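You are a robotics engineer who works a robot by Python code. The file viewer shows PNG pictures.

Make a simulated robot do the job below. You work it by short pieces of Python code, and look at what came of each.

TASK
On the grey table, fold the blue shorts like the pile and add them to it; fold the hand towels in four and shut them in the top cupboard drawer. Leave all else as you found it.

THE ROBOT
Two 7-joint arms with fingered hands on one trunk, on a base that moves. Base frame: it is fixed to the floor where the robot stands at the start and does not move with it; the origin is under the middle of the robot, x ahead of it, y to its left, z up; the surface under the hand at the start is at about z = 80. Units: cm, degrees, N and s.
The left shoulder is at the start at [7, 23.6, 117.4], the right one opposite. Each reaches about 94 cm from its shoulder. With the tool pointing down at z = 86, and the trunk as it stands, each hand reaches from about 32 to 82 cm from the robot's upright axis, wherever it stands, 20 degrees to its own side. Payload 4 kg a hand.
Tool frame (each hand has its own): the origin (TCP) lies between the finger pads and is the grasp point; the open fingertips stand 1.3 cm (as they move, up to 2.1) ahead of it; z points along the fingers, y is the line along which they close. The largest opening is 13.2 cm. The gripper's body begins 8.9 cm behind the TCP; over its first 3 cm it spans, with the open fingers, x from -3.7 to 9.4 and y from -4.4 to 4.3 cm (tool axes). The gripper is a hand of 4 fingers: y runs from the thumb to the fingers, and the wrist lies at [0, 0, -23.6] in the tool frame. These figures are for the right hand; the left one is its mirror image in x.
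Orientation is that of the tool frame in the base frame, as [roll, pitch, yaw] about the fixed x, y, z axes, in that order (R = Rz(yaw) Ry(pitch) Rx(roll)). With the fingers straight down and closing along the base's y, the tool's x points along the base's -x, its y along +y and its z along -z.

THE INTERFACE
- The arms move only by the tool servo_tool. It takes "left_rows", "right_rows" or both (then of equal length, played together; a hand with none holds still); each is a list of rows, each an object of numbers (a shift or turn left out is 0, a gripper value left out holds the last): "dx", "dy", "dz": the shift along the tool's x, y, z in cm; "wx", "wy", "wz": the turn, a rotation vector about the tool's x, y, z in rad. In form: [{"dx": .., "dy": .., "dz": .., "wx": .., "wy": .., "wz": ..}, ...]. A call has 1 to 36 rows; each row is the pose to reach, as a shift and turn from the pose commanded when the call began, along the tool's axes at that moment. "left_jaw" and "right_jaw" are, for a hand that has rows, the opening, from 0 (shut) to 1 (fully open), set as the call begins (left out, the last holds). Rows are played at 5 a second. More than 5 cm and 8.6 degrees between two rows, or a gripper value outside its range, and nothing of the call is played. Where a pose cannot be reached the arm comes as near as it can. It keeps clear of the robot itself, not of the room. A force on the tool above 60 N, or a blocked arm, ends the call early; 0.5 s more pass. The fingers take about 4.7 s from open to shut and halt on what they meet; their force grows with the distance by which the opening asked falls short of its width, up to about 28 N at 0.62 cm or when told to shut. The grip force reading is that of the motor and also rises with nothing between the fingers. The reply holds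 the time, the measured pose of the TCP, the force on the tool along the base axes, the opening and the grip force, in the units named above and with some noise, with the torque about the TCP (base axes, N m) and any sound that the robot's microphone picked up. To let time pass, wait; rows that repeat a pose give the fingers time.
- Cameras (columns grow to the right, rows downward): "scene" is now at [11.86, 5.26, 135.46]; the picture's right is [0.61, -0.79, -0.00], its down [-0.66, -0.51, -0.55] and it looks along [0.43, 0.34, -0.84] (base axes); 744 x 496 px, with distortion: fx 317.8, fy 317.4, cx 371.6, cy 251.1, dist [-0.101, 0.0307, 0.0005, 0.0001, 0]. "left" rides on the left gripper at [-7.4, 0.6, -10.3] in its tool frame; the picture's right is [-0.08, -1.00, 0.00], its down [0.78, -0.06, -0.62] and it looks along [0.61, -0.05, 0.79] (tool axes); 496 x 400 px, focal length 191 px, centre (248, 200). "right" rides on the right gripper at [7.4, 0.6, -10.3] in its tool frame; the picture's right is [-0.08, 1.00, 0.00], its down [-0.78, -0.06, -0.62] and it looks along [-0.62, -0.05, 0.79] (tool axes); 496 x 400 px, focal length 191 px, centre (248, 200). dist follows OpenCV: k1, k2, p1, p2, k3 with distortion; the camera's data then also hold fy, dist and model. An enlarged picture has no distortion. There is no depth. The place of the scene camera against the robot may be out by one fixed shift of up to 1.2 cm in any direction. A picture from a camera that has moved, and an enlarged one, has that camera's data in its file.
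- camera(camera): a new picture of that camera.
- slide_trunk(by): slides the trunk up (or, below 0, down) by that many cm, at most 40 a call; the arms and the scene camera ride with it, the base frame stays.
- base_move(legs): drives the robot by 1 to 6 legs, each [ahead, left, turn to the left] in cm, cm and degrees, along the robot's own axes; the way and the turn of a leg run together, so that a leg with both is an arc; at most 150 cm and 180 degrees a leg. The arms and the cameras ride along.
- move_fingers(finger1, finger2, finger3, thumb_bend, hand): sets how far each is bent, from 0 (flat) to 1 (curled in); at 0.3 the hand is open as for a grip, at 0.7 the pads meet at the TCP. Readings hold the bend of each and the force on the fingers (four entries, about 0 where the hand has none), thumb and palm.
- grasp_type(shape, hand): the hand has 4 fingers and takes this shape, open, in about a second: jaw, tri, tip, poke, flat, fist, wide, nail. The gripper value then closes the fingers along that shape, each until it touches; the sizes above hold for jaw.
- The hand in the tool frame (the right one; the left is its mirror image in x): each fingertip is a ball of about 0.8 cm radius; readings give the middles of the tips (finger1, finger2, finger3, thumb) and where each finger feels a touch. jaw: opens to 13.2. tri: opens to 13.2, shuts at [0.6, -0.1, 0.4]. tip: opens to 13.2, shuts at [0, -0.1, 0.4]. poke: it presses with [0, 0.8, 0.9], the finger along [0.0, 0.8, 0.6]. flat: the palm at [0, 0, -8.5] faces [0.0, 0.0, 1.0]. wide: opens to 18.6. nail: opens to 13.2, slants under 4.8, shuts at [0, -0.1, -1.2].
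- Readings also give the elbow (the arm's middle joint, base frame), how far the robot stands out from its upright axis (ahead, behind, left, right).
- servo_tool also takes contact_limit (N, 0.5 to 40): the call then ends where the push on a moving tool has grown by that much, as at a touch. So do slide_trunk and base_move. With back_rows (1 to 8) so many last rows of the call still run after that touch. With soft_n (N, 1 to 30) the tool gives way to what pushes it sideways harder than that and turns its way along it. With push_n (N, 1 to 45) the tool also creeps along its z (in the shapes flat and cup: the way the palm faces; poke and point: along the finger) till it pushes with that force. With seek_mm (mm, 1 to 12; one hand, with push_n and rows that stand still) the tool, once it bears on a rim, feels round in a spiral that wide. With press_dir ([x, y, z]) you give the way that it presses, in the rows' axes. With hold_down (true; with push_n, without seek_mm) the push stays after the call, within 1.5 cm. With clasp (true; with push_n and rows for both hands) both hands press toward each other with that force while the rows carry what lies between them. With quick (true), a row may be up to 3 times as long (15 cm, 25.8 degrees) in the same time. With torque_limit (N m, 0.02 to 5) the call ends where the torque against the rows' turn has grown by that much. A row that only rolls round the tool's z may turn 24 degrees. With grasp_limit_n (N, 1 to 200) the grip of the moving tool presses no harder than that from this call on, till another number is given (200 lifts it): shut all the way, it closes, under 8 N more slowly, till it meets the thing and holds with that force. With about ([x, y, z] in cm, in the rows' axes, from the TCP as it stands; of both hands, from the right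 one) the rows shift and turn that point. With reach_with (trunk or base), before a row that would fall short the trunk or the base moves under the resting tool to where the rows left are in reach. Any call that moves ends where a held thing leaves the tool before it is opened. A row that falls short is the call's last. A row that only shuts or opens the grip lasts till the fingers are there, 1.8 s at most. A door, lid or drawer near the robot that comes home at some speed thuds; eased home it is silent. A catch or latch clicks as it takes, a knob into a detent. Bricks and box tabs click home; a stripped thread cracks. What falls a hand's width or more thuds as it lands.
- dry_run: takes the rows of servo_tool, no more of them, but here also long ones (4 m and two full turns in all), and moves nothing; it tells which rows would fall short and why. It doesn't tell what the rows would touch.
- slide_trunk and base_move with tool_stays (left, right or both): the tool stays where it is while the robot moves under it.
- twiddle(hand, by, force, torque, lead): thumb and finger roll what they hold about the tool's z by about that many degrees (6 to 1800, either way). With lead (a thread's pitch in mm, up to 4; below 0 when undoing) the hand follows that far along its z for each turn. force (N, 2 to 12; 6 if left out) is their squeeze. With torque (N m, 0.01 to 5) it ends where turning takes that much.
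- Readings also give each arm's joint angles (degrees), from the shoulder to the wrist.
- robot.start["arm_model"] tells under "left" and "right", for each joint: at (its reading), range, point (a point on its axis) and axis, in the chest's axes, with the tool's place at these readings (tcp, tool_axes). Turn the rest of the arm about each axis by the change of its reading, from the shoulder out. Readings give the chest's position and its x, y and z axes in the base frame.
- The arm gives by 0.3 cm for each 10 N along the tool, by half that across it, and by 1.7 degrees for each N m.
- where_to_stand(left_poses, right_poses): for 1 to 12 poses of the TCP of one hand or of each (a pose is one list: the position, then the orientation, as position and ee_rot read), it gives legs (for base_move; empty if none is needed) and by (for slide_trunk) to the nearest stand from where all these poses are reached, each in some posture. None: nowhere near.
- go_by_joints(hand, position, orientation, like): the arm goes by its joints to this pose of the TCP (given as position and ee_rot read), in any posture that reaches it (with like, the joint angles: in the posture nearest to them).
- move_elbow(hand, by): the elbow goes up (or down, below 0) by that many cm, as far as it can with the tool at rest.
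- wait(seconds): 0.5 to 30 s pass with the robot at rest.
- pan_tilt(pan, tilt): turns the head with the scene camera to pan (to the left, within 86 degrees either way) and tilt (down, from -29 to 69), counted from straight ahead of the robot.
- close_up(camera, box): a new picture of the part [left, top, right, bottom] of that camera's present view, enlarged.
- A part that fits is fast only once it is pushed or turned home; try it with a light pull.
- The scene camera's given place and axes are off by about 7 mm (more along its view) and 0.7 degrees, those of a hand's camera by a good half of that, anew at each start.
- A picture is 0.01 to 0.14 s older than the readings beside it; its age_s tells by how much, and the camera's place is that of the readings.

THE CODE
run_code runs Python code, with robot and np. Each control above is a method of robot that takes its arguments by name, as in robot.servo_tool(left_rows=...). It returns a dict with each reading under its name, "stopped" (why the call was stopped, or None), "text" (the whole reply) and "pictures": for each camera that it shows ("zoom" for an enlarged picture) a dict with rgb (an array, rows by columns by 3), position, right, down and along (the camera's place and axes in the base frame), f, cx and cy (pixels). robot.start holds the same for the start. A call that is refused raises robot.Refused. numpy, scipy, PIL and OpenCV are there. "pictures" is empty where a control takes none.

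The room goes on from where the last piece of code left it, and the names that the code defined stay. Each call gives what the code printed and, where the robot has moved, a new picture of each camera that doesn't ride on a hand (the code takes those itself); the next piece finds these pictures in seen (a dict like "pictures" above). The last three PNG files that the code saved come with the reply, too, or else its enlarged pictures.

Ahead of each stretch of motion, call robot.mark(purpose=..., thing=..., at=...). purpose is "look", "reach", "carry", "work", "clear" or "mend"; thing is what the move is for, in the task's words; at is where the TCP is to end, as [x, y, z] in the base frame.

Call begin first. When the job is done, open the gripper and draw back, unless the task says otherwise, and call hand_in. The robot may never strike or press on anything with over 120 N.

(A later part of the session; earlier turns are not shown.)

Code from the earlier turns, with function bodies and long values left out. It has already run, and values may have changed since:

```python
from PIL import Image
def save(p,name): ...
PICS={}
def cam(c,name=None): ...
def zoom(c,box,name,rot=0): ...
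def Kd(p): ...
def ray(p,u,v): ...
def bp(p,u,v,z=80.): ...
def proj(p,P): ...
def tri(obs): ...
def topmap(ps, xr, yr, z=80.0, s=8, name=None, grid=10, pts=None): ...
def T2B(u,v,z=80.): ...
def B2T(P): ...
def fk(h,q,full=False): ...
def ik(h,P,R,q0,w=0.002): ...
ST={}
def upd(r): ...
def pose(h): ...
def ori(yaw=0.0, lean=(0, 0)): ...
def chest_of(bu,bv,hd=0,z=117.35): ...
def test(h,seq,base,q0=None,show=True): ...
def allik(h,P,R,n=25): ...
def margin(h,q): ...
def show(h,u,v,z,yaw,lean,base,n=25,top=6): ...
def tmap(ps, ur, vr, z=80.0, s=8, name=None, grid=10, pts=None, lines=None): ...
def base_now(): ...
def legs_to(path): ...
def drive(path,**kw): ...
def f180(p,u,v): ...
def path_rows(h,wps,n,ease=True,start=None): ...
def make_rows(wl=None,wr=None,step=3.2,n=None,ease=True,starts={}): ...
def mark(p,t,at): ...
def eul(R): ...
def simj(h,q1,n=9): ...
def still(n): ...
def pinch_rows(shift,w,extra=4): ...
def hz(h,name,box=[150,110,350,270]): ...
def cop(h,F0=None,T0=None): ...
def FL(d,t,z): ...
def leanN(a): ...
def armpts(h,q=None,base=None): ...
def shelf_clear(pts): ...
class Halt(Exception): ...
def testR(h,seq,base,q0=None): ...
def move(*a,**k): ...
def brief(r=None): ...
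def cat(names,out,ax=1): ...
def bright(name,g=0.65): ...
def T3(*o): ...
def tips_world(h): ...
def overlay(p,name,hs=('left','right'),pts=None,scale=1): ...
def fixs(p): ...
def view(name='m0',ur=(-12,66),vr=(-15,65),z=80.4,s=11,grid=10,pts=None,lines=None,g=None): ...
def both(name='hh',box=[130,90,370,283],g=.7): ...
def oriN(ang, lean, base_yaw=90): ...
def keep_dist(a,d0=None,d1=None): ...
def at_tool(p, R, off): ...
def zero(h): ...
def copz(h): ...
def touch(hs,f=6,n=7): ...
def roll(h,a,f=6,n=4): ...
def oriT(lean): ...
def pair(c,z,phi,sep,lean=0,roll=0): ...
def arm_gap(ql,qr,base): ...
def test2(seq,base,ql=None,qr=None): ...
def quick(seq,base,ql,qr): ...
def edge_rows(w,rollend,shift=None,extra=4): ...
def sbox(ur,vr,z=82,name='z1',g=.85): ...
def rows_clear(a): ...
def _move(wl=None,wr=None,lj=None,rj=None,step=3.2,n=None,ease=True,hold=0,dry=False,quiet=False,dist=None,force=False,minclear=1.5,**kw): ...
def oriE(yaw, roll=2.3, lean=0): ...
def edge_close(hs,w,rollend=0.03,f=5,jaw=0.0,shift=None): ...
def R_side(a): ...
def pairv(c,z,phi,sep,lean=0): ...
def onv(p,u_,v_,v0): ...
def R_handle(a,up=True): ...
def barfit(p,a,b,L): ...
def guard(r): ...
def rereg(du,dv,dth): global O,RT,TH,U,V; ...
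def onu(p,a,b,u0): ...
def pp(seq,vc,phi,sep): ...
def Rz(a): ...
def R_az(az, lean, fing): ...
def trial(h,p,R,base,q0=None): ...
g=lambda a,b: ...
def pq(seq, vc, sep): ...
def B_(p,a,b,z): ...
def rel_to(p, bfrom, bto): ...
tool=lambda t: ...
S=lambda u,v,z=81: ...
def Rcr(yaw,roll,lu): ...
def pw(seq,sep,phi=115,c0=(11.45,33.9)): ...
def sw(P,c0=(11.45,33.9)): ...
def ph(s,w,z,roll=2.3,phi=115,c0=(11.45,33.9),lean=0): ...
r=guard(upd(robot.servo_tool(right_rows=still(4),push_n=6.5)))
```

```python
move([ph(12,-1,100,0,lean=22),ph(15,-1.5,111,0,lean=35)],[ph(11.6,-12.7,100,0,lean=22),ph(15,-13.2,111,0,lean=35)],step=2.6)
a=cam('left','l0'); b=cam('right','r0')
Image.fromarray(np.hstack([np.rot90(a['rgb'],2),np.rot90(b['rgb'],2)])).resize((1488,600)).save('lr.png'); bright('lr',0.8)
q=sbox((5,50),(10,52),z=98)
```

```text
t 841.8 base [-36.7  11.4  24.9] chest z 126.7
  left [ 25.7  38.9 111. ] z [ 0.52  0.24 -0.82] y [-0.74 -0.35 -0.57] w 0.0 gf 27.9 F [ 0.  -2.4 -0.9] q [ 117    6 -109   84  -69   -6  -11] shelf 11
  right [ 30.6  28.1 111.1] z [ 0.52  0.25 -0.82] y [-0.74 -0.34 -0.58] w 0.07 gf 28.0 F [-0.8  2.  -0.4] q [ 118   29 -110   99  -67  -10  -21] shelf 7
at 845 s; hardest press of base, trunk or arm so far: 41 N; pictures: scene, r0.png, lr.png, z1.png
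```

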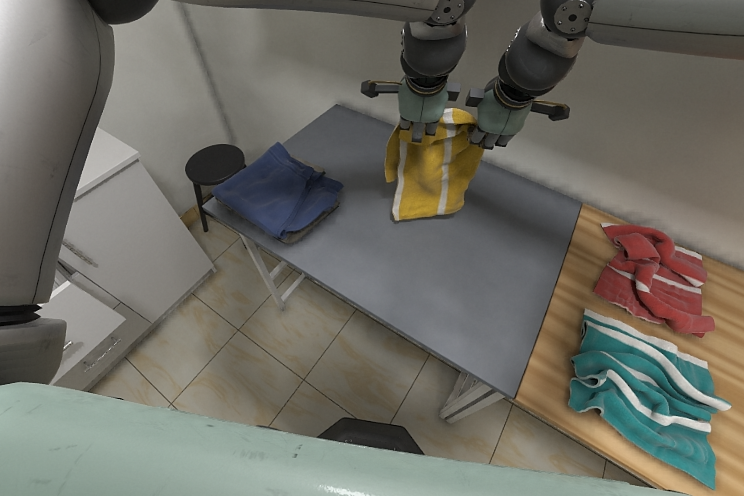

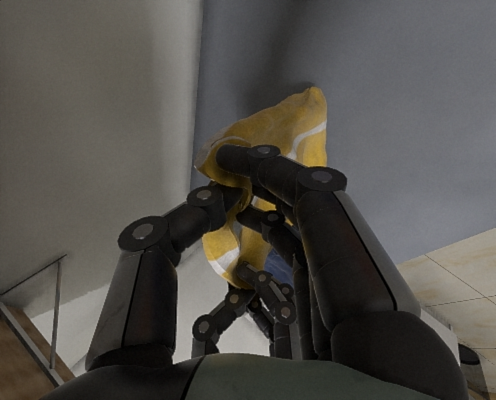

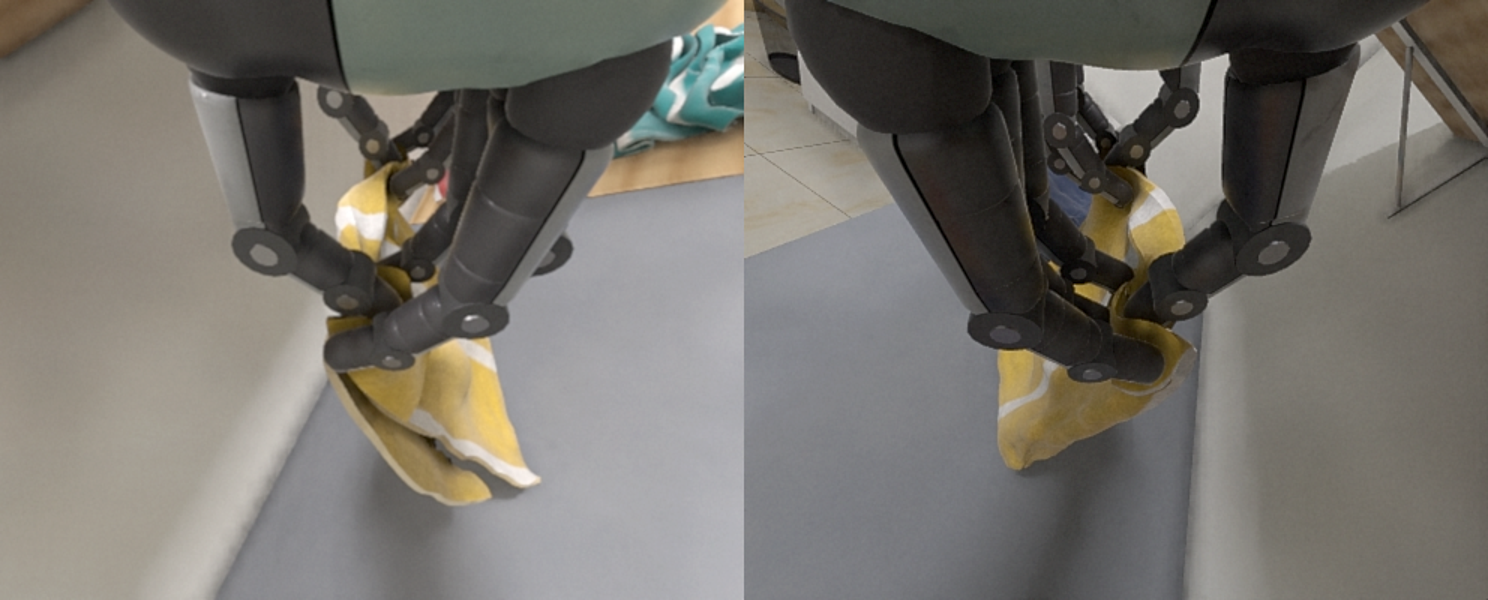

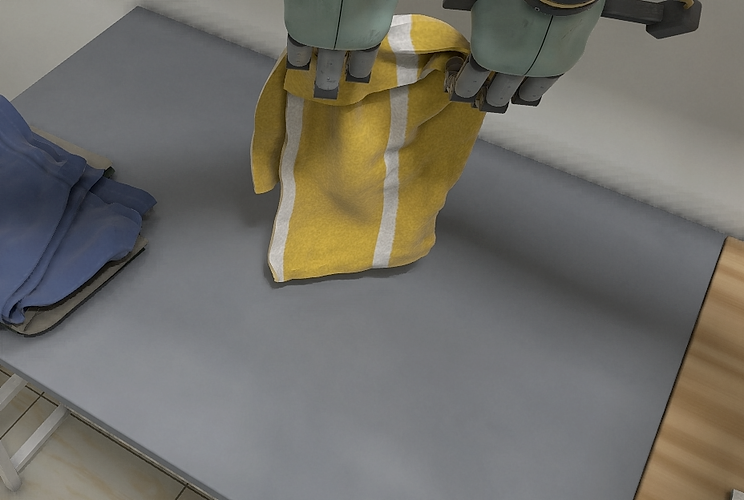

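```python
q=PICS['z1']; a=PICS['l0']; b=PICS['r0']
def T3s(*o):
    X,e=tri(o); return sw(X),np.round(e,1)
f=lambda x,y:(495-x/1.5,399-y/1.5)
print('inner corner',T3s((q,277,281),(a,*f(540,483))))
print('outer corner',T3s((q,257,192),(a,*f(490,497))), T3s((q,257,192),(a,*f(447,503))),T3s((q,274,188),(a,*f(490,497))))
print('right bottom',T3s((q,433,250),(b,*f(1015-744,470))))
print('stripe bottom',T3s((q,381,268),(b,*f(1000-744,412))))
```

```text
inner corner (array([14.4,  0.9, 82.4]), array([0.6, 0.6]))
outer corner (array([16. ,  3.6, 94. ]), array([0.2, 0.2])) (array([21.3,  3.8, 89.1]), array([0.1, 0.1])) (array([15.9,  2.7, 94.5]), array([1.1, 1.1]))
right bottom (array([ 19.7, -15.9,  85.1]), array([0.7, 0.7]))
stripe bottom (array([ 17.3, -10.3,  84.3]), array([0.9, 0.9]))
at 845 s; hardest press of base, trunk or arm so far: 41 N; pictures: none, as the robot has not moved
```

```python
print([ (j['range']) for j in robot.start['arm_model']['right']['joints']] if 'joints' in robot.start['arm_model']['right'] else robot.start['arm_model']['right'])
def pc(seq,sep):
    L=[];Rr=[]
    for (u,v,z,phi,lean) in seq:
        a,b=pair((u,v),z,phi,sep,lean=lean); L.append(a); Rr.append(b)
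    return dict(wl=L,wr=Rr)
W=pc([(21,26,111,128,28),(15,20,109.5,138,15),(19,24.5,99,138,8),(25,31,90,138,0),(30,36.5,85.5,138,0)],11.7)
r=move(**W,step=3,dry=True)
```

```text
{'at': [115.75, -1.45, -116.0, 77.42, -68.98, 30.38, 78.63], 'range': [[-66.0, 170.0], [-23.0, 147.0], [-147.0, 147.0], [2.0, 144.0], [-84.0, 84.0], [-115.0, 115.0], [-172.0, 172.0]], 'point': [[6.62, -16.44, 0.02], [6.62, -23.77, 0.01], [15.99, -23.52, 4.56], [38.39, -20.1, 13.93], [51.2, 4.1, 7.2], [55.17, 3.38, 0.47], [55.24, 3.43, -5.02]], 'axis': [[0.0, -1.0, -0.0019], [0.4373, 0.0017, -0.8993], [0.899, 0.0244, 0.4372], [-0.403, 0.4368, 0.8042], [0.8401, -0.172, 0.5144], [0.1943, 0.9809, 0.0106], [0.0119, 0.0084, -0.9999]], 'slides': [False, False, False, False, False, False, False], 'tcp': [55.45, 3.58, -23.16], 'tool_axes': [[-0.9999, -0.0028, -0.012], [-0.0029, 1.0, 0.0084], [0.0119, 0.0084, -0.9999]]}
dry 21 shelf 5.6 ['left hand would fall short: row 19, 21 (row 19: the arm would meet the other arm; short by 1.1 cm and 0.0 degrees; another posture of the arm reaches the last pose; with reach_with the robot looks for a place from which the rows are in reach)', 'right hand would fall short: row 19, 20, 21 (row 19: the arm would meet the other arm; short by 1.1 cm and 0.0 degrees; another posture of the arm reaches the last pose; with reach_with the robot looks for a place from which the rows are in reach)']
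at 845 s; hardest press of base, trunk or arm so far: 41 N; pictures: scene
```

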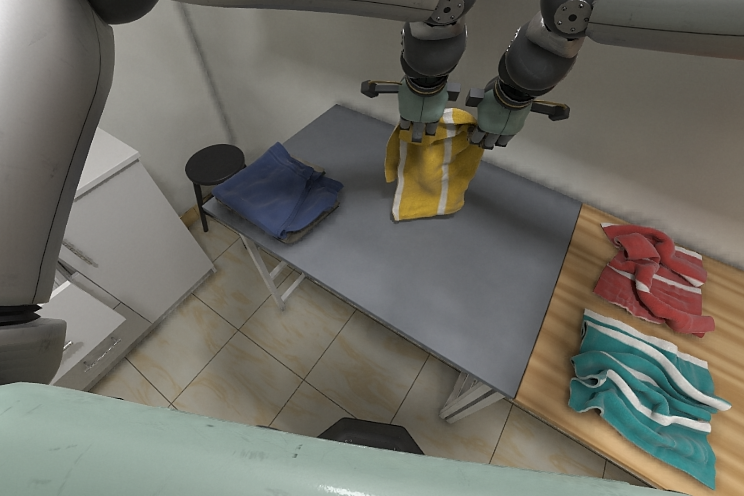

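```python
def pc(seq,sep,splay=0):
    L=[];Rr=[]
    for (u,v,z,phi,lean) in seq:
        e=np.array([np.cos(np.radians(phi)),np.sin(np.radians(phi))]); bd=np.array([e[1],-e[0]]); c=np.array([u,v],float)
        L.append((tuple(np.r_[c+e*sep/2,z]),ori(phi,tuple(lean*bd-splay*e)))); Rr.append((tuple(np.r_[c-e*sep/2,z]),ori(phi,tuple(lean*bd+splay*e))))
    return dict(wl=L,wr=Rr)
W=pc([(21,26,111,127,28),(14.5,20,109.5,135,15),(18.5,24,99,135,8),(24.5,30,90,135,3),(29,34.5,85.5,135,3)],11.7,splay=7)
r=move(**W,step=3,dry=True)
if 'fall short' not in r['text']:
    mark('mend','yellow hand towel',(29,34.5,85.5))
    move(**W,step=3)
    view('m0',ur=(-4,44),vr=(4,52),z=80.6,s=15,grid=5); both()
```

```text
dry 20 shelf 5.1 ['every row is in reach']
t 849.6 base [-36.7  11.4  24.9] chest z 126.7
  left [24.9 38.6 85.3] z [ 0.12 -0.05 -0.99] y [-0.71 -0.71 -0.05] w 0.0 gf 28.4 F [ 1.3 -2.6 -0.8] q [  93   -6 -127   48  -54   24   -7] shelf 15
  right [33.3 30.6 85.4] z [-0.05  0.12 -0.99] y [-0.71 -0.7  -0.05] w 0.03 gf 28.4 F [-2.1  1.6 -0.2] q [  88   -1 -133   29  -58   41  -67] shelf 11
at 850 s; hardest press of base, trunk or arm so far: 41 N; pictures: scene, m0.png, hh.png
```

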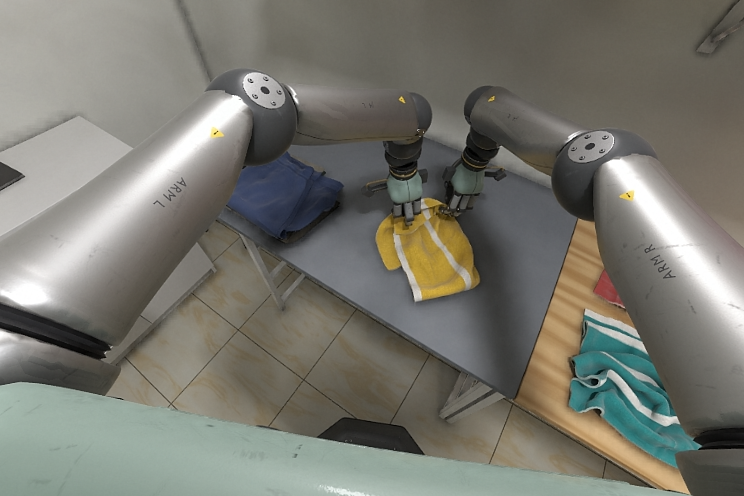

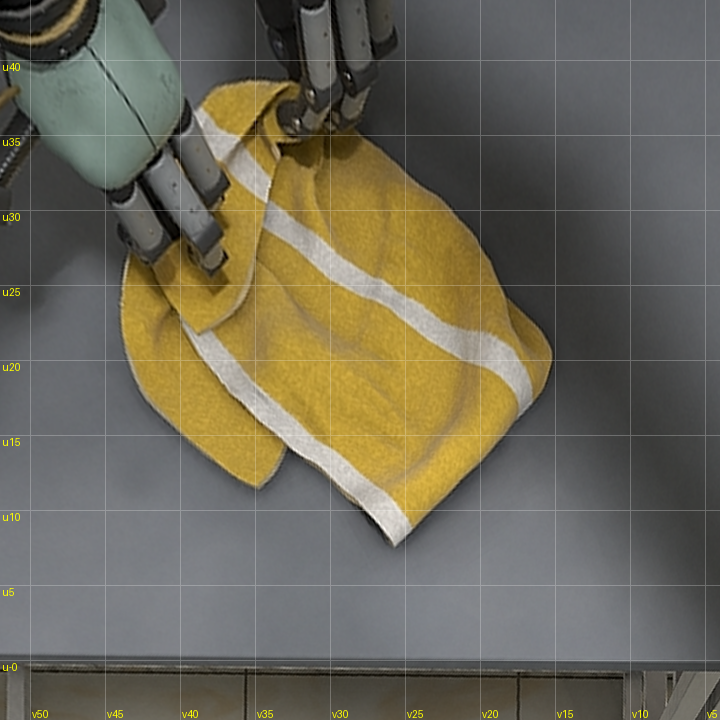

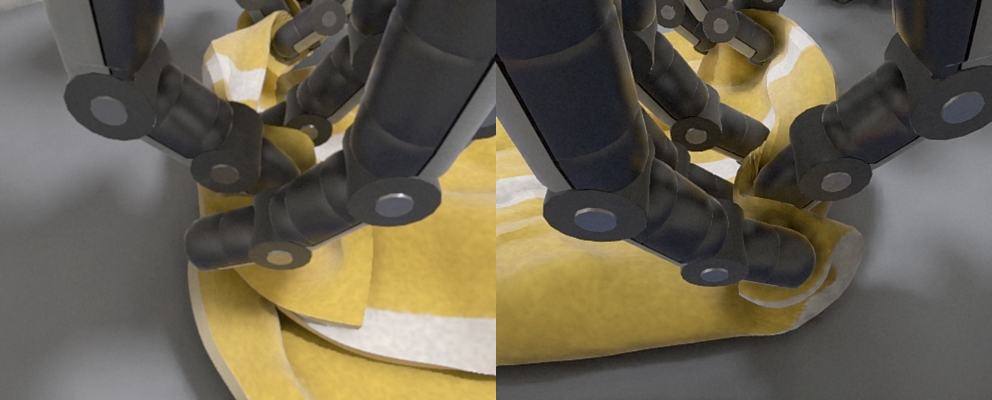

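```python
mark('clear','yellow hand towel',(27,33,95))
r=upd(robot.servo_tool(left_rows=still(3),right_rows=still(3),left_jaw=0.33,right_jaw=0.33))
W=pc([(29.3,34.8,88,135,3),(28,33.5,95,130,3)],12.5,splay=7)
W['wl'].append(((20,42,100),ori(110,(0,-15)))); W['wr'].append(((29,26,97),ori(110,(0,5))))
move(**W,step=2.6,quiet=True)
mark('reach','yellow hand towel',(12.3,25.2,82))
drive([(-48,27,0)])
view('m0',ur=(-8,44),vr=(-6,52),z=80.5,s=13,grid=5)
```

```text
Traceback (most recent call last):
  File "code269", line 5, in <module>
    move(**W,step=2.6,quiet=True)
    ~~~~^^^^^^^^^^^^^^^^^^^^^^^^^
  File "code38", line 4, in move
    r=_move(*a,**k)
  File "code73", line 21, in _move
    if cl<minclear: raise Halt('shelf clearance %.1f'%cl)
                    ^^^^^^^^^^^^^^^^^^^^^^^^^^^^^^^^^^^^^
Halt: shelf clearance 1.0
at 852 s; hardest press of base, trunk or arm so far: 41 N; pictures: scene
```

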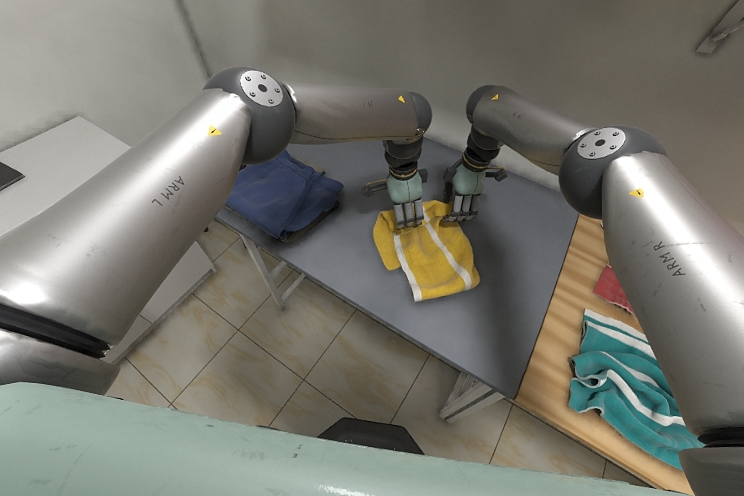

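```python
W=pc([(29.2,34.6,88,135,3),(26,32,92.5,128,8)],12.5,splay=7)
W['wl'].append(((15,42,97),ori(105,(10,-15)))); W['wr'].append(((21,27,93),ori(105,(10,5))))
move(**W,step=2.6,quiet=True)
mark('reach','yellow hand towel',(12.3,25.2,82))
drive([(-48,27,0)])
view('m0',ur=(-8,44),vr=(-6,52),z=80.5,s=13,grid=5)
```

```text
t 857.9 base [-47.4  27.1  -1. ] chest z 126.7
  left [12.3 32.1 97. ] z [ 0.04 -0.31 -0.95] y [-0.98  0.18 -0.1 ] w 4.42 gf 0.0 F [-0.5  0.  -1.2] q [ 110   24 -121   90  -48   22  -29] shelf 18
  right [11.1 15.9 92.9] z [ 0.2   0.   -0.98] y [-0.96  0.19 -0.19] w 4.32 gf 0.0 F [-0.4 -0.6  0.1] q [  98   24 -106   94  -72   -4  -10] shelf 22
at 858 s; hardest press of base, trunk or arm so far: 41 N; pictures: scene, m0.png
```

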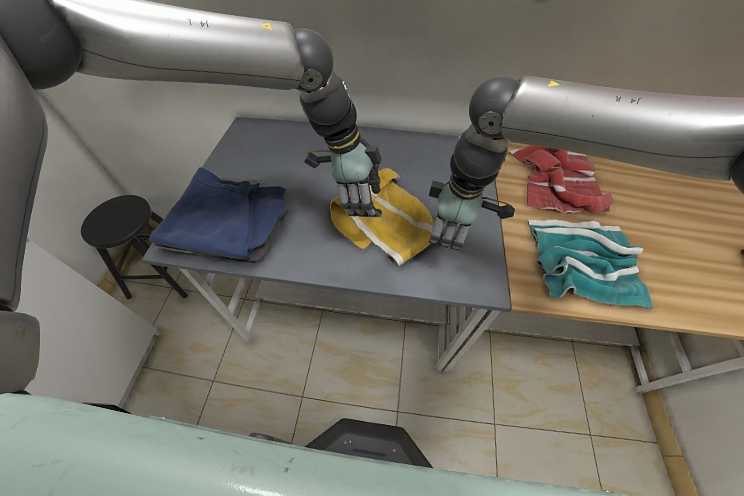

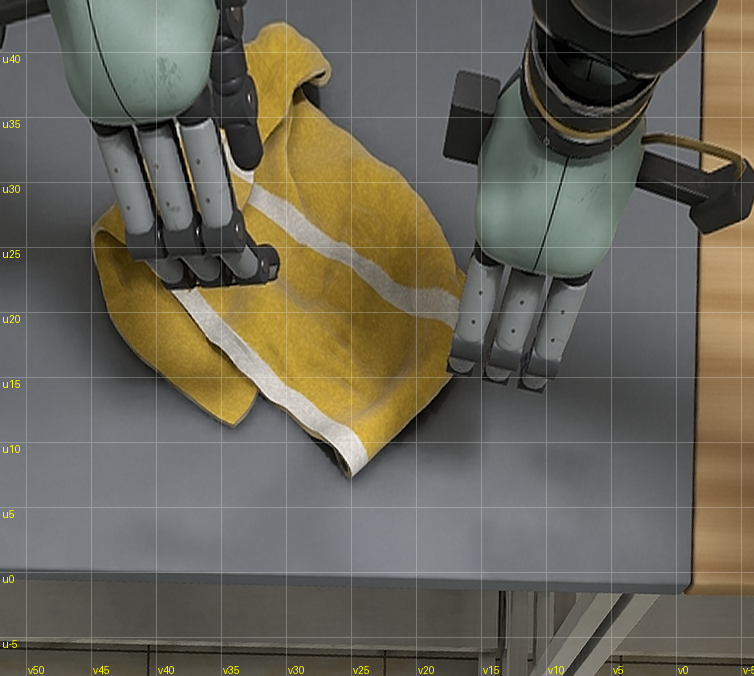

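```python
q=fixs(zoom('scene',[370,225,440,275],'z1')); PICS['z1']=q; bright('z1',0.8)
a=cam('left','l0'); b=cam('right','r0')
P=T2B(9,26,81)
for nm,p in(('left',a),('right',b)):
    x,y=proj(p,P); print(nm,x,y)
    zoom(nm,[int(x-50),int(y-40),int(x+50),int(y+40)],'z'+nm[0],rot=180)
Image.fromarray(np.hstack([np.array(Image.open('zl.png')),np.array(Image.open('zr.png'))])).resize((1488,600)).save('lr.png'); bright('lr',0.7)
Image.open('z1.png').save('z1.png')
```

```text
left 220.36738774982345 129.12829101426496
right 296.81688814987945 194.41552776442126
at 858 s; hardest press of base, trunk or arm so far: 41 N; pictures: zr.png, lr.png, z1.png
```

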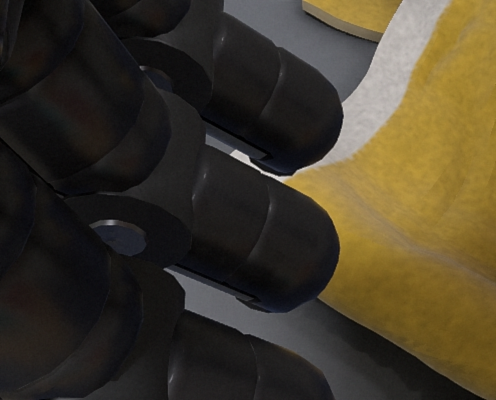

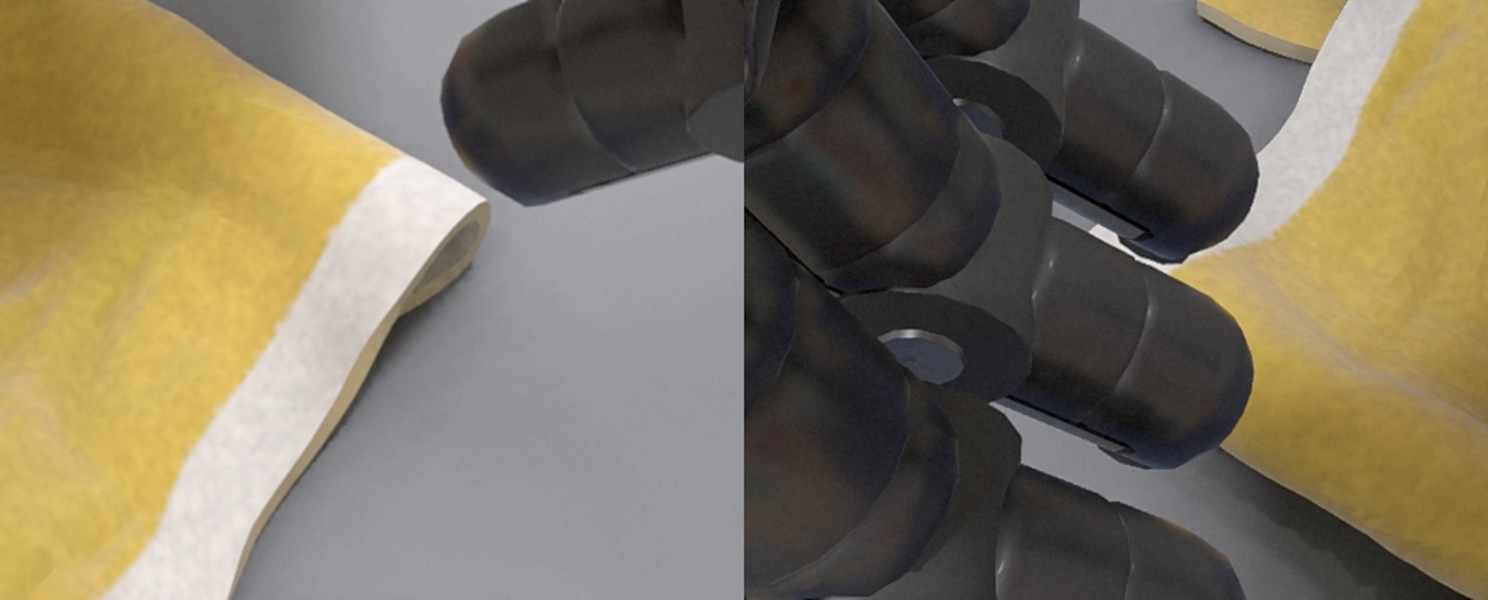

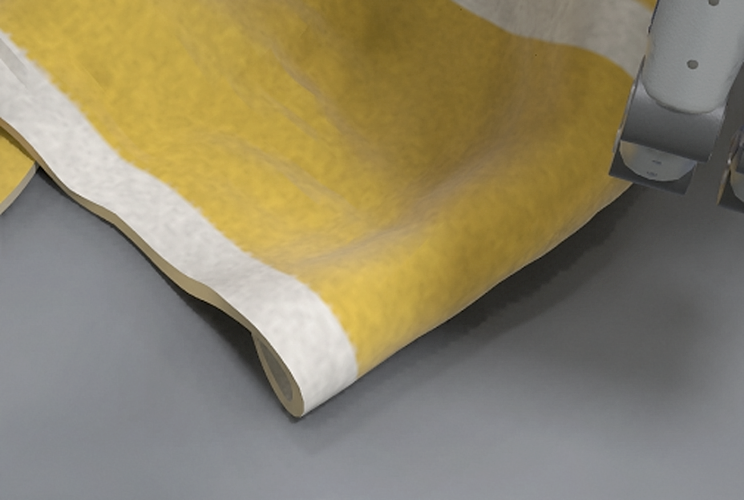

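```python
mark('reach','yellow hand towel',(15.4,35.5,86))
wl=[((8,46,101),R_az(-90,30,-90)),((4,55,103),R_az(-90,45,-90))]
wr=[((13,27,91),oriE(66,2.3)),((15.4,35.5,85.5),oriE(56,2.3))]
r=move(wl,wr,step=3,dry=True)
if 'fall short' not in r['text']:
    move(wl,wr,step=3,rj=0.24)
    zr=zoom('right',[130,80,370,273],'zr',rot=180); bright('zr',0.7)
    q=sbox((2,30),(22,50),z=81)
    P,R=pose('right'); print([B2T(P+R@np.array(t)).round(1) for t in ST['right_fingertips']])
```

```text
dry 11 shelf 17.2 ['right hand would fall short: row 11 (row 11: joint 2 at its end (1 is at the shoulder); short by 1.1 cm and 1.0 degrees; no clear posture reaches the last pose from here; it does with the base 0.0 cm ahead and 10.0 to the left; it does with the tool turned by [25.0, 16.0, 1.0] degrees about the base axes; with reach_with the robot looks for a place from which the rows are in reach)']
at 858 s; hardest press of base, trunk or arm so far: 41 N; pictures: scene
```

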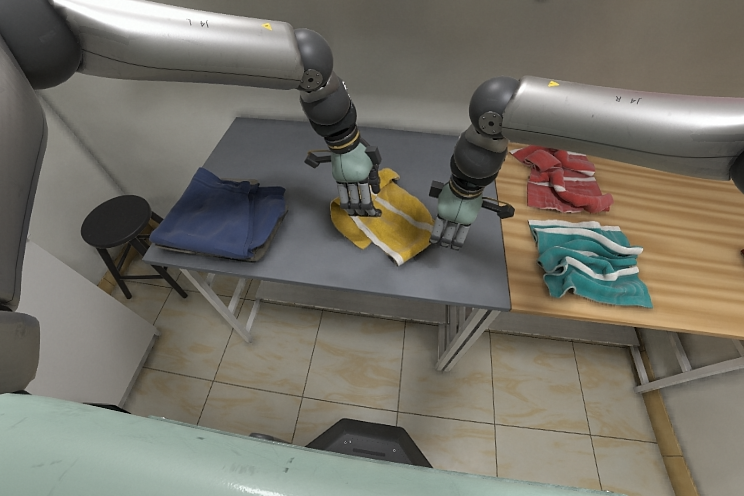

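```python
rereg(-0.9,-1.2,-1.0); print(base_now())
drive([(-47,35.5,0)])
wl=[((8,53,101),R_az(-90,30,-90)),((4,58,103),R_az(-90,45,-90))]
wr=[((13.5,31,90),oriE(67,2.3)),((15.7,36.9,85.5),oriE(57,2.3))]
r=move(wl,wr,step=3,dry=True)
if 'fall short' not in r['text']:
    move(wl,wr,step=3,rj=0.24)
    zr=zoom('right',[130,80,370,273],'zr',rot=180); bright('zr',0.7)
    q=sbox((2,30),(22,50),z=81)
    P,R=pose('right'); print([B2T(P+R@np.array(t)).round(1) for t in ST['right_fingertips']])
```

```text
(np.float64(-46.95259207752438), np.float64(27.44791220024454), np.float64(0.0))
t 859.5 base [-47.3  35.5   0.2] chest z 126.7
  left [12.6 41.6 97. ] z [ 0.05 -0.31 -0.95] y [-0.98  0.16 -0.1 ] w 4.42 gf 0.0 F [-0.2 -0.  -1.4] q [ 110   24 -121   90  -48   22  -29] shelf 18
  right [11.7 25.4 92.9] z [ 0.19  0.   -0.98] y [-0.97  0.17 -0.19] w 4.32 gf 0.1 F [-0.3 -0.5 -0.1] q [  98   24 -106   94  -72   -4  -10] shelf 21
dry 10 shelf 17.1 ['every row is in reach']
t 862.1 base [-47.3  35.5   0.2] chest z 126.7
  left [  4.   57.9 103. ] z [ 0.   -0.71 -0.71] y [-1.  0. -0.] w 4.42 gf 0.1 F [ 0.2  0.7 -1.4] q [ 113   67 -120  105  -46   40  -40] shelf 26
  right [15.8 36.8 85.5] z [ 0.03 -0.02 -1.  ] y [-0.84  0.54 -0.04] w 3.2 gf 0.1 F [-0.2 -0.6  0.1] q [  90   -7 -116   48  -70   14    1] shelf 19
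[array([12.6, 36.1, 84.8]), array([13.9, 38.1, 84.9]), array([15. , 40. , 84.9]), array([17.8, 35.5, 85.3])]
at 862 s; hardest press of base, trunk or arm so far: 41 N; pictures: scene, zr.png, z1.png
```

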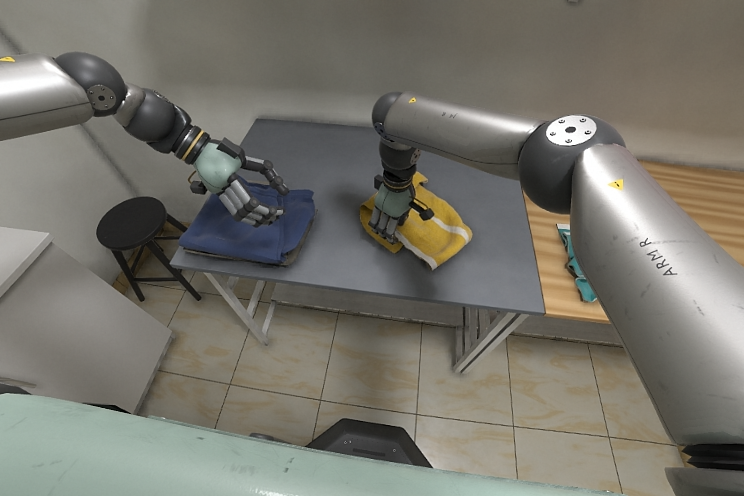

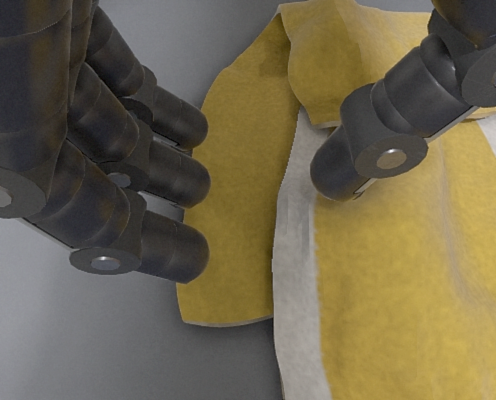

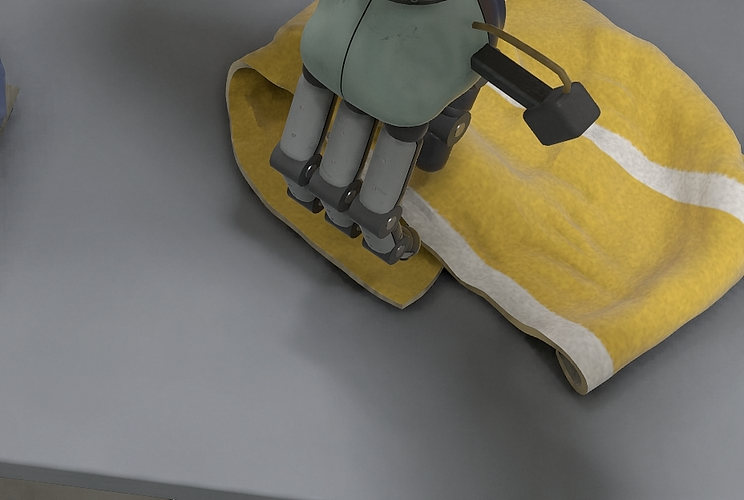

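```python
def intool(h,P):
    p,R=pose(h); return (R.T@(np.array(P)-p)).round(1)
for nm,px,z in [('corner',(182,321),80.4),('rim',(176,285),80.4),('rim',(184,220),80.4),('rim',(192,152),80.4),('rim',(201,108),80.4),('long',(272,318),80.4),('white',(272,318),80.8),('white',(272,250),80.8),('white',(280,185),80.8),('white',(296,130),80.8)]:
    P=bp(zr,*g(*px),z); print(nm,B2T(P).round(1),intool('right',P))
```

```text
corner [11.8 35.6 80.4] [3.2 2.8 5. ]
rim [12.3 36.9 80.4] [1.9 3.1 5. ]
rim [14.  39.1 80.4] [-0.9  2.9  5. ]
rim [16.3 42.1 80.4] [-4.7  2.6  5. ]
rim [18.3 44.3 80.4] [-7.6  2.2  5. ]
long [14.5 33.7 80.4] [ 3.3 -0.5  5.1]
white [14.4 33.6 80.8] [ 3.4 -0.5  4.7]
white [16.1 35.6 80.8] [ 0.8 -0.7  4.7]
white [18.4 37.8 80.8] [-2.3 -1.5  4.7]
white [21.2 39.9 80.8] [-5.5 -2.7  4.8]
at 862 s; hardest press of base, trunk or arm so far: 41 N; pictures: none, as the robot has not moved
```

```python
P,R=pose('right'); T=B2T(P+R@np.array([-0.6,0.35,3.2]))
mark('reach','yellow hand towel',tuple(T))
move(None,[(tuple(T),oriE(57,3.2))],step=1.5,quiet=True)
touch(['right'],7,6)
zr=zoom('right',[130,80,370,273],'zr',rot=180); bright('zr',0.7)
```

```text
t 865.7 base [-47.3  35.5   0.2] chest z 126.7
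  left [  3.9  57.9 103. ] z [ 0.   -0.71 -0.71] y [-1.  0. -0.] w 4.42 gf 0.1 F [ 0.3  0.4 -0.9] q [ 113   67 -120  105  -46   40  -40] shelf 26
  right [15.9 37.4 81.7] z [ 0.05 -0.02 -1.  ] y [-0.84  0.54 -0.05] w 3.23 gf 0.1 F [-2.4 -2.2  7. ] q [  85  -10 -118   42  -67   14    0] shelf 21
right cop (array([ 2.3,  0.7, -7. ]), array([-6.,  1., -2.]), np.float64(-0.3), np.float64(0.7)) [[2.26, 2.36, 0.59], [0.0, 2.3, 0.51], [-2.22, 2.37, 0.54], [0.01, -2.45, 0.32]]
at 866 s; hardest press of base, trunk or arm so far: 41 N; pictures: scene, zr.png
```

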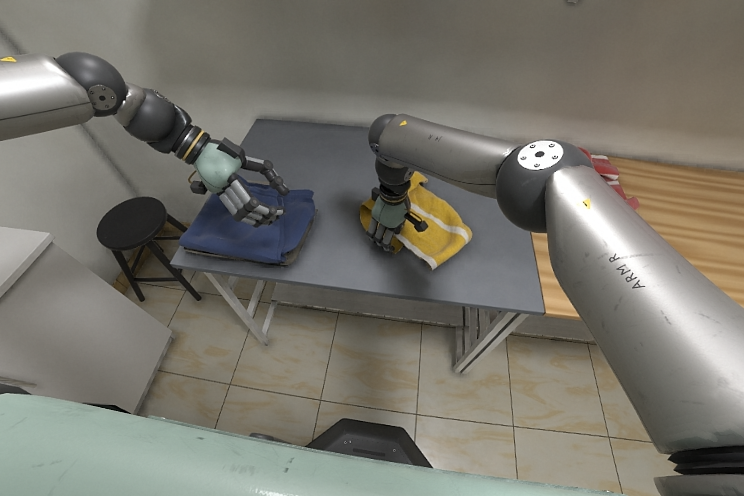

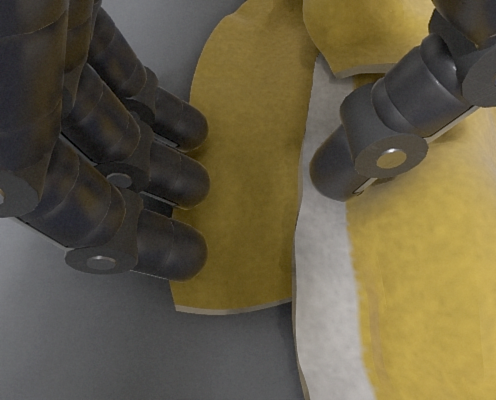

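```python
edge_close(['right'],3.2,rollend=0.03,f=6,jaw=0.0,shift=-1.1)
zr=zoom('right',[130,80,370,273],'zr',rot=180); bright('zr',0.7)
mark('mend','yellow hand towel',(15,37,88))
move(None,[((15.5,37.5,88),oriE(60,0,10))],step=1.6)
zr=zoom('right',[130,80,370,273],'zr2',rot=180); bright('zr2',0.7)
q=sbox((2,36),(20,52),z=82)
```

```text
t 868.0 base [-47.3  35.5   0.2] chest z 126.7
  left [  4.   57.9 103. ] z [ 0.   -0.71 -0.71] y [-1.  0. -0.] w 4.42 gf 0.1 F [ 0.1  0.7 -1.3] q [ 113   67 -120  105  -46   40  -40] shelf 26
  right [16.8 36.9 81.8] z [ 0.08 -0.04 -1.  ] y [-0.83  0.55 -0.09] w 0.0 gf 27.9 F [-1.  -0.9  4.4] q [  85  -10 -119   42  -66   12    0] shelf 21
right [[2.29, -0.76, -0.03], [-0.01, 0.91, 0.62], [-2.35, -0.48, 0.03], [0.01, -0.94, 0.3]]
t 869.8 base [-47.3  35.5   0.2] chest z 126.7
  left [  4.   57.9 103. ] z [ 0.   -0.71 -0.71] y [-1.  0. -0.] w 4.42 gf 0.1 F [ 0.1  0.8 -1.4] q [ 113   67 -120  105  -46   40  -40] shelf 26
  right [15.5 37.4 87.8] z [ 0.15 -0.09 -0.99] y [-0.85  0.49 -0.17] w 0.0 gf 27.8 F [-0.1 -0.8 -0.4] q [  93   -6 -114   58  -72    5    6] shelf 20
at 870 s; hardest press of base, trunk or arm so far: 41 N; pictures: scene, zr.png, zr2.png, z1.png
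```

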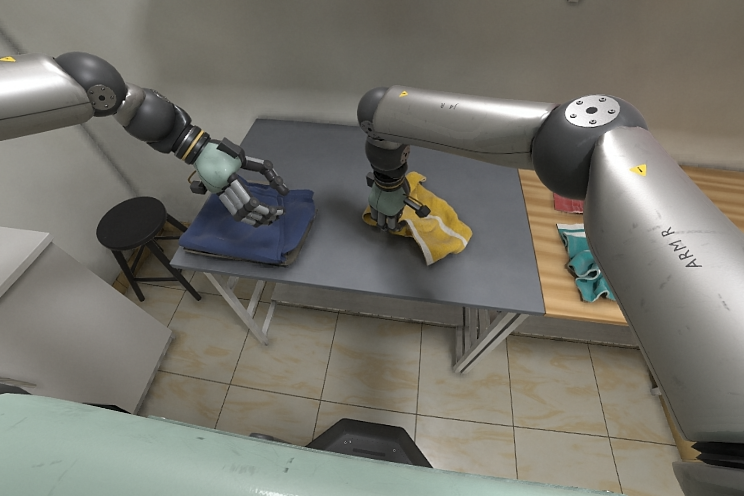

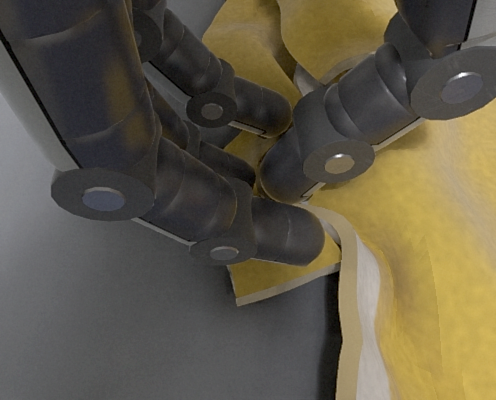

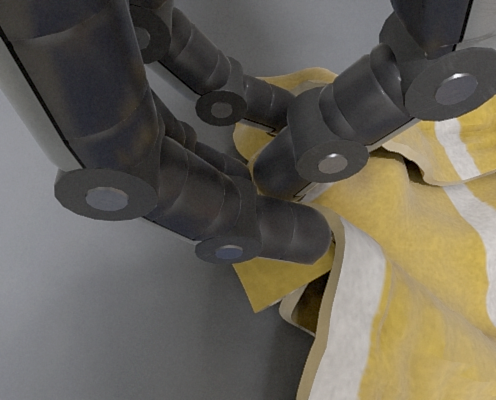

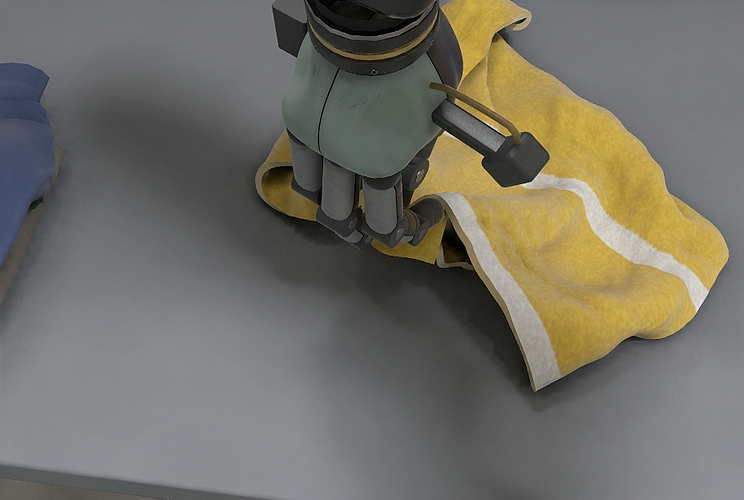

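```python
mark('mend','yellow hand towel',(12,24,121))
wr=[((16,32,102),ori(72,(20,10))),((12,24,121),ori(85,(35,25)))]
wl=[((5,53,103),R_az(-90,55,-90)),((6,47,103),R_az(-90,68,-90))]
r=move(wl,wr,step=3,dry=True)
if 'fall short' not in r['text']:
    move(wl,wr,step=3,lj=0.36)
    a=cam('left','l0'); Image.fromarray(a['rgb']).resize((992,800)).save('l0.png')
    q=sbox((0,40),(5,45),z=103)
```

```text
dry 15 shelf 18.3 ['every row is in reach']
t 874.1 base [-47.3  35.5   0.2] chest z 126.7
  left [  6.  47. 103.] z [ 0.   -0.93 -0.37] y [-1. -0.  0.] w 4.79 gf 0.1 F [ 0.6  1.2 -0.8] q [  92   62 -112  102  -15   43  -28] shelf 29
  right [ 12.1  24.  121. ] z [ 0.55  0.4  -0.73] y [-0.83  0.2  -0.52] w 0.0 gf 27.9 F [-0.4 -0.5 -0.6] q [121  51 -95 117 -61   2 -12] shelf 19
at 876 s; hardest press of base, trunk or arm so far: 41 N; pictures: scene, l0.png, z1.png
```

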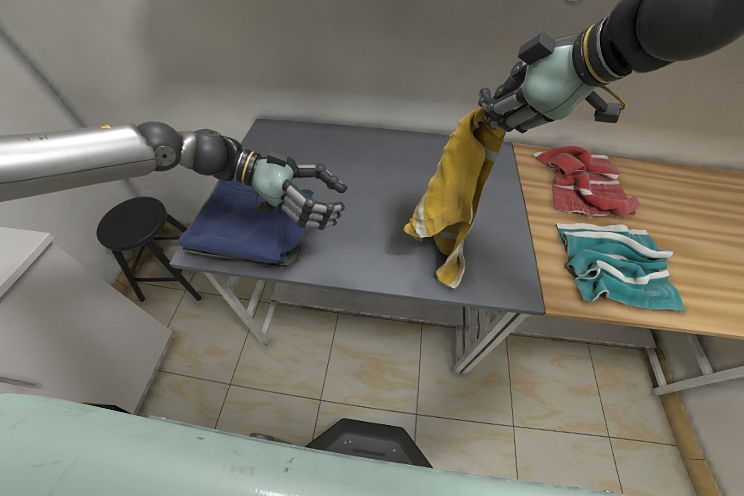

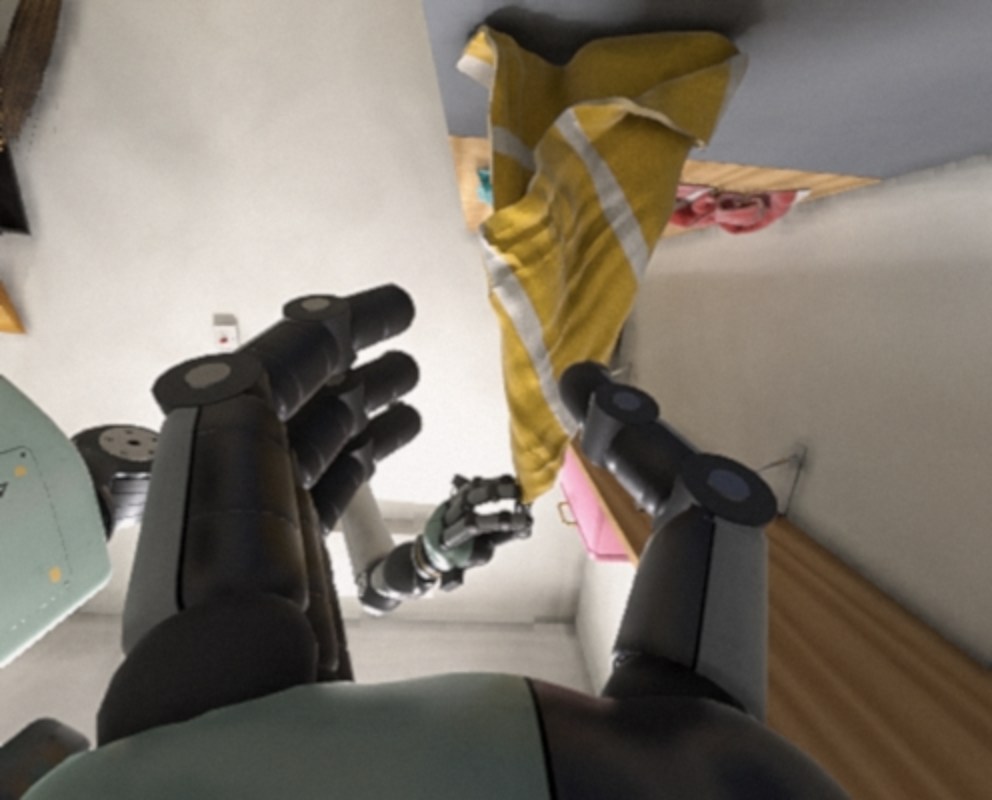

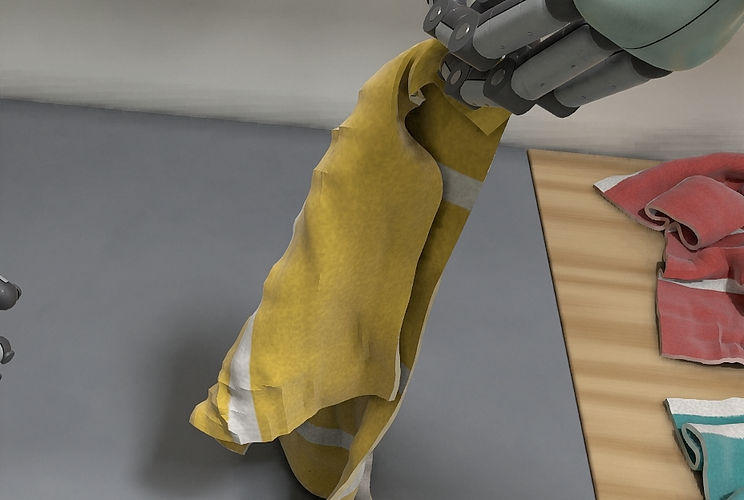

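```python
zl=zoom('left',[215,5,385,142],'zl'); bright('zl',0.75)
q=fixs(zoom('scene',[395,185,495,252],'z1')); PICS['z1']=q; bright('z1',0.85)
a=PICS['l0']
# epipolar line of scene corner in left zoom
o,r=ray(PICS['vz'] if False else q,372,250)
```

```text
at 876 s; hardest press of base, trunk or arm so far: 41 N; pictures: zl.png, z1.png
```

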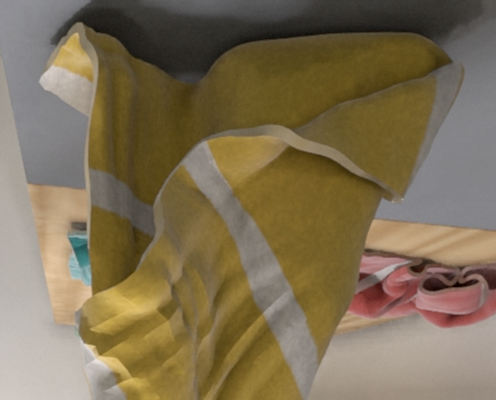

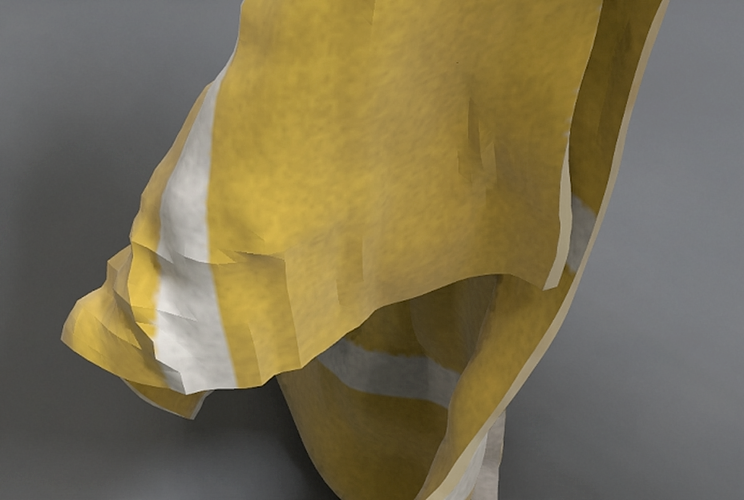

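```python
q=PICS['z1']; Pp=pose('right')[0]
def along(q,px,zs):
    for z in zs:
        P=bp(q,*px,z); print('  ',px,B2T(P).round(1),'d %.1f'%np.linalg.norm(P-Pp),'left px',proj(zl,P).round(0))
along(q,(550,288),[100,98,96,94])
along(q,(440,290),[100,98,96,94])
along(q,(300,370),[100,98,96,94])
along(q,(205,390),[100,98,96,94])
along(q,(62,340),[96,94,92,90,88])
along(q,(193,418),[90,88,86,84,82])
```

```text
(550, 288) [  6.5  22.2 100. ] d 21.8 left px [ 95. 410.]
   (550, 288) [ 8.3 21.6 98. ] d 23.4 left px [124. 379.]
   (550, 288) [10.1 21.  96. ] d 25.2 left px [154. 349.]
   (550, 288) [11.8 20.3 94. ] d 27.2 left px [183. 319.]
   (440, 290) [  6.1  24.9 100. ] d 21.8 left px [ 88. 409.]
   (440, 290) [ 7.8 24.5 98. ] d 23.4 left px [120. 376.]
   (440, 290) [ 9.6 24.  96. ] d 25.1 left px [152. 344.]
   (440, 290) [11.3 23.5 94. ] d 27.0 left px [184. 311.]
   (300, 370) [  3.   28.4 100. ] d 23.3 left px [ 31. 405.]
   (300, 370) [ 4.6 28.1 98. ] d 24.5 left px [ 64. 368.]
   (300, 370) [ 6.2 27.8 96. ] d 25.9 left px [ 98. 330.]
   (300, 370) [ 7.8 27.4 94. ] d 27.5 left px [131. 292.]
   (205, 390) [  2.   30.7 100. ] d 24.2 left px [  8. 404.]
   (205, 390) [ 3.6 30.5 98. ] d 25.4 left px [ 43. 363.]
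   (205, 390) [ 5.2 30.3 96. ] d 26.7 left px [ 78. 322.]
   (205, 390) [ 6.7 30.1 94. ] d 28.2 left px [114. 280.]
   (62, 340) [ 6.3 34.2 96. ] d 27.6 left px [106. 310.]
   (62, 340) [ 8.  34.1 94. ] d 29.1 left px [150. 260.]
   (62, 340) [ 9.6 34.1 92. ] d 30.8 left px [196. 209.]
   (62, 340) [11.2 34.  90. ] d 32.6 left px [243. 155.]
   (62, 340) [12.8 33.9 88. ] d 34.5 left px [292.  99.]
   (193, 418) [ 8.8 29.9 90. ] d 31.7 left px [165. 188.]
   (193, 418) [10.3 29.7 88. ] d 33.5 left px [203. 143.]
   (193, 418) [11.9 29.5 86. ] d 35.4 left px [242.  96.]
   (193, 418) [13.4 29.3 84. ] d 37.4 left px [281.  48.]
   (193, 418) [14.9 29.1 82. ] d 39.4 left px [321.  -0.]
at 876 s; hardest press of base, trunk or arm so far: 41 N; pictures: none, as the robot has not moved
```

```python
for yaw,lean,z in [(-40,(0,0),124),(-40,(15,5),124),(-40,(25,10),124),(-40,(25,10),132),(-60,(25,10),132),(-60,(15,0),128)]:
    wr=[((11,26,(121+z)/2+2),ori((85+yaw)/2,((35+lean[0])/2,(25+lean[1])/2))),((10,27,z),ori(yaw,lean))]
    print(yaw,lean,z,end=' '); move(None,wr,step=3,dry=True)
for az in (-60,-45,-30,-15,0):
    for lean in (60,75):
        a=np.radians(az); T=np.array([8,28,106.]); 
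        wl=[(tuple(T-8*np.array([np.cos(a),np.sin(a),-0.3])),R_az(az,lean,-90)),(tuple(T),R_az(az,lean,-90))]
        print(az,lean,end=' '); move(wl,None,step=3,dry=True)
```

```text
-40 (0, 0) 124 dry 27 shelf 16.0 ['every row is in reach']
-40 (15, 5) 124 dry 26 shelf 17.5 ['every row is in reach']
-40 (25, 10) 124 dry 25 shelf 17.5 ['every row is in reach']
-40 (25, 10) 132 dry 25 shelf 16.5 ['every row is in reach']
-60 (25, 10) 132 dry 29 shelf 16.5 ['every row is in reach']
-60 (15, 0) 128 dry 29 shelf 17.0 ['every row is in reach']
-60 60 dry 11 shelf 28.9 ['every row is in reach']
-60 75 dry 11 shelf 29.1 ['every row is in reach']
-45 60 dry 14 shelf 29.0 ['every row is in reach']
-45 75 dry 14 shelf 29.1 ['every row is in reach']
-30 60 dry 16 shelf 29.1 ['every row is in reach']
-30 75 dry 16 shelf 29.2 ['every row is in reach']
-15 60 dry 19 shelf 29.2 ['every row is in reach']
-15 75 dry 19 shelf 29.3 ["left hand would fall short: row 15, 16 (row 15: the arm would meet the robot's body; short by 0.3 cm and 6.0 degrees; another posture of the arm reaches the last pose; with reach_with the robot looks for a place from which the rows are in reach)"]
0 60 dry 22 shelf 29.3 ["left hand would fall short: row 17, 18, 19, 20 (row 17: the arm would meet the robot's body; short by 0.3 cm and 7.0 degrees; another posture of the arm reaches the last pose; with reach_with the robot looks for a place from which the rows are in reach)"]
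0 75 dry 22 shelf 29.4 ["left hand would fall short: row 14, 15, 16, 17, 18, 19, 20, 21, 22 (row 14: the arm would meet the robot's body; short by 0.4 cm and 5.0 degrees; another posture of the arm reaches the last pose; with reach_with the robot looks for a place from which the rows are in reach)"]
at 876 s; hardest press of base, trunk or arm so far: 41 N; pictures: scene
```

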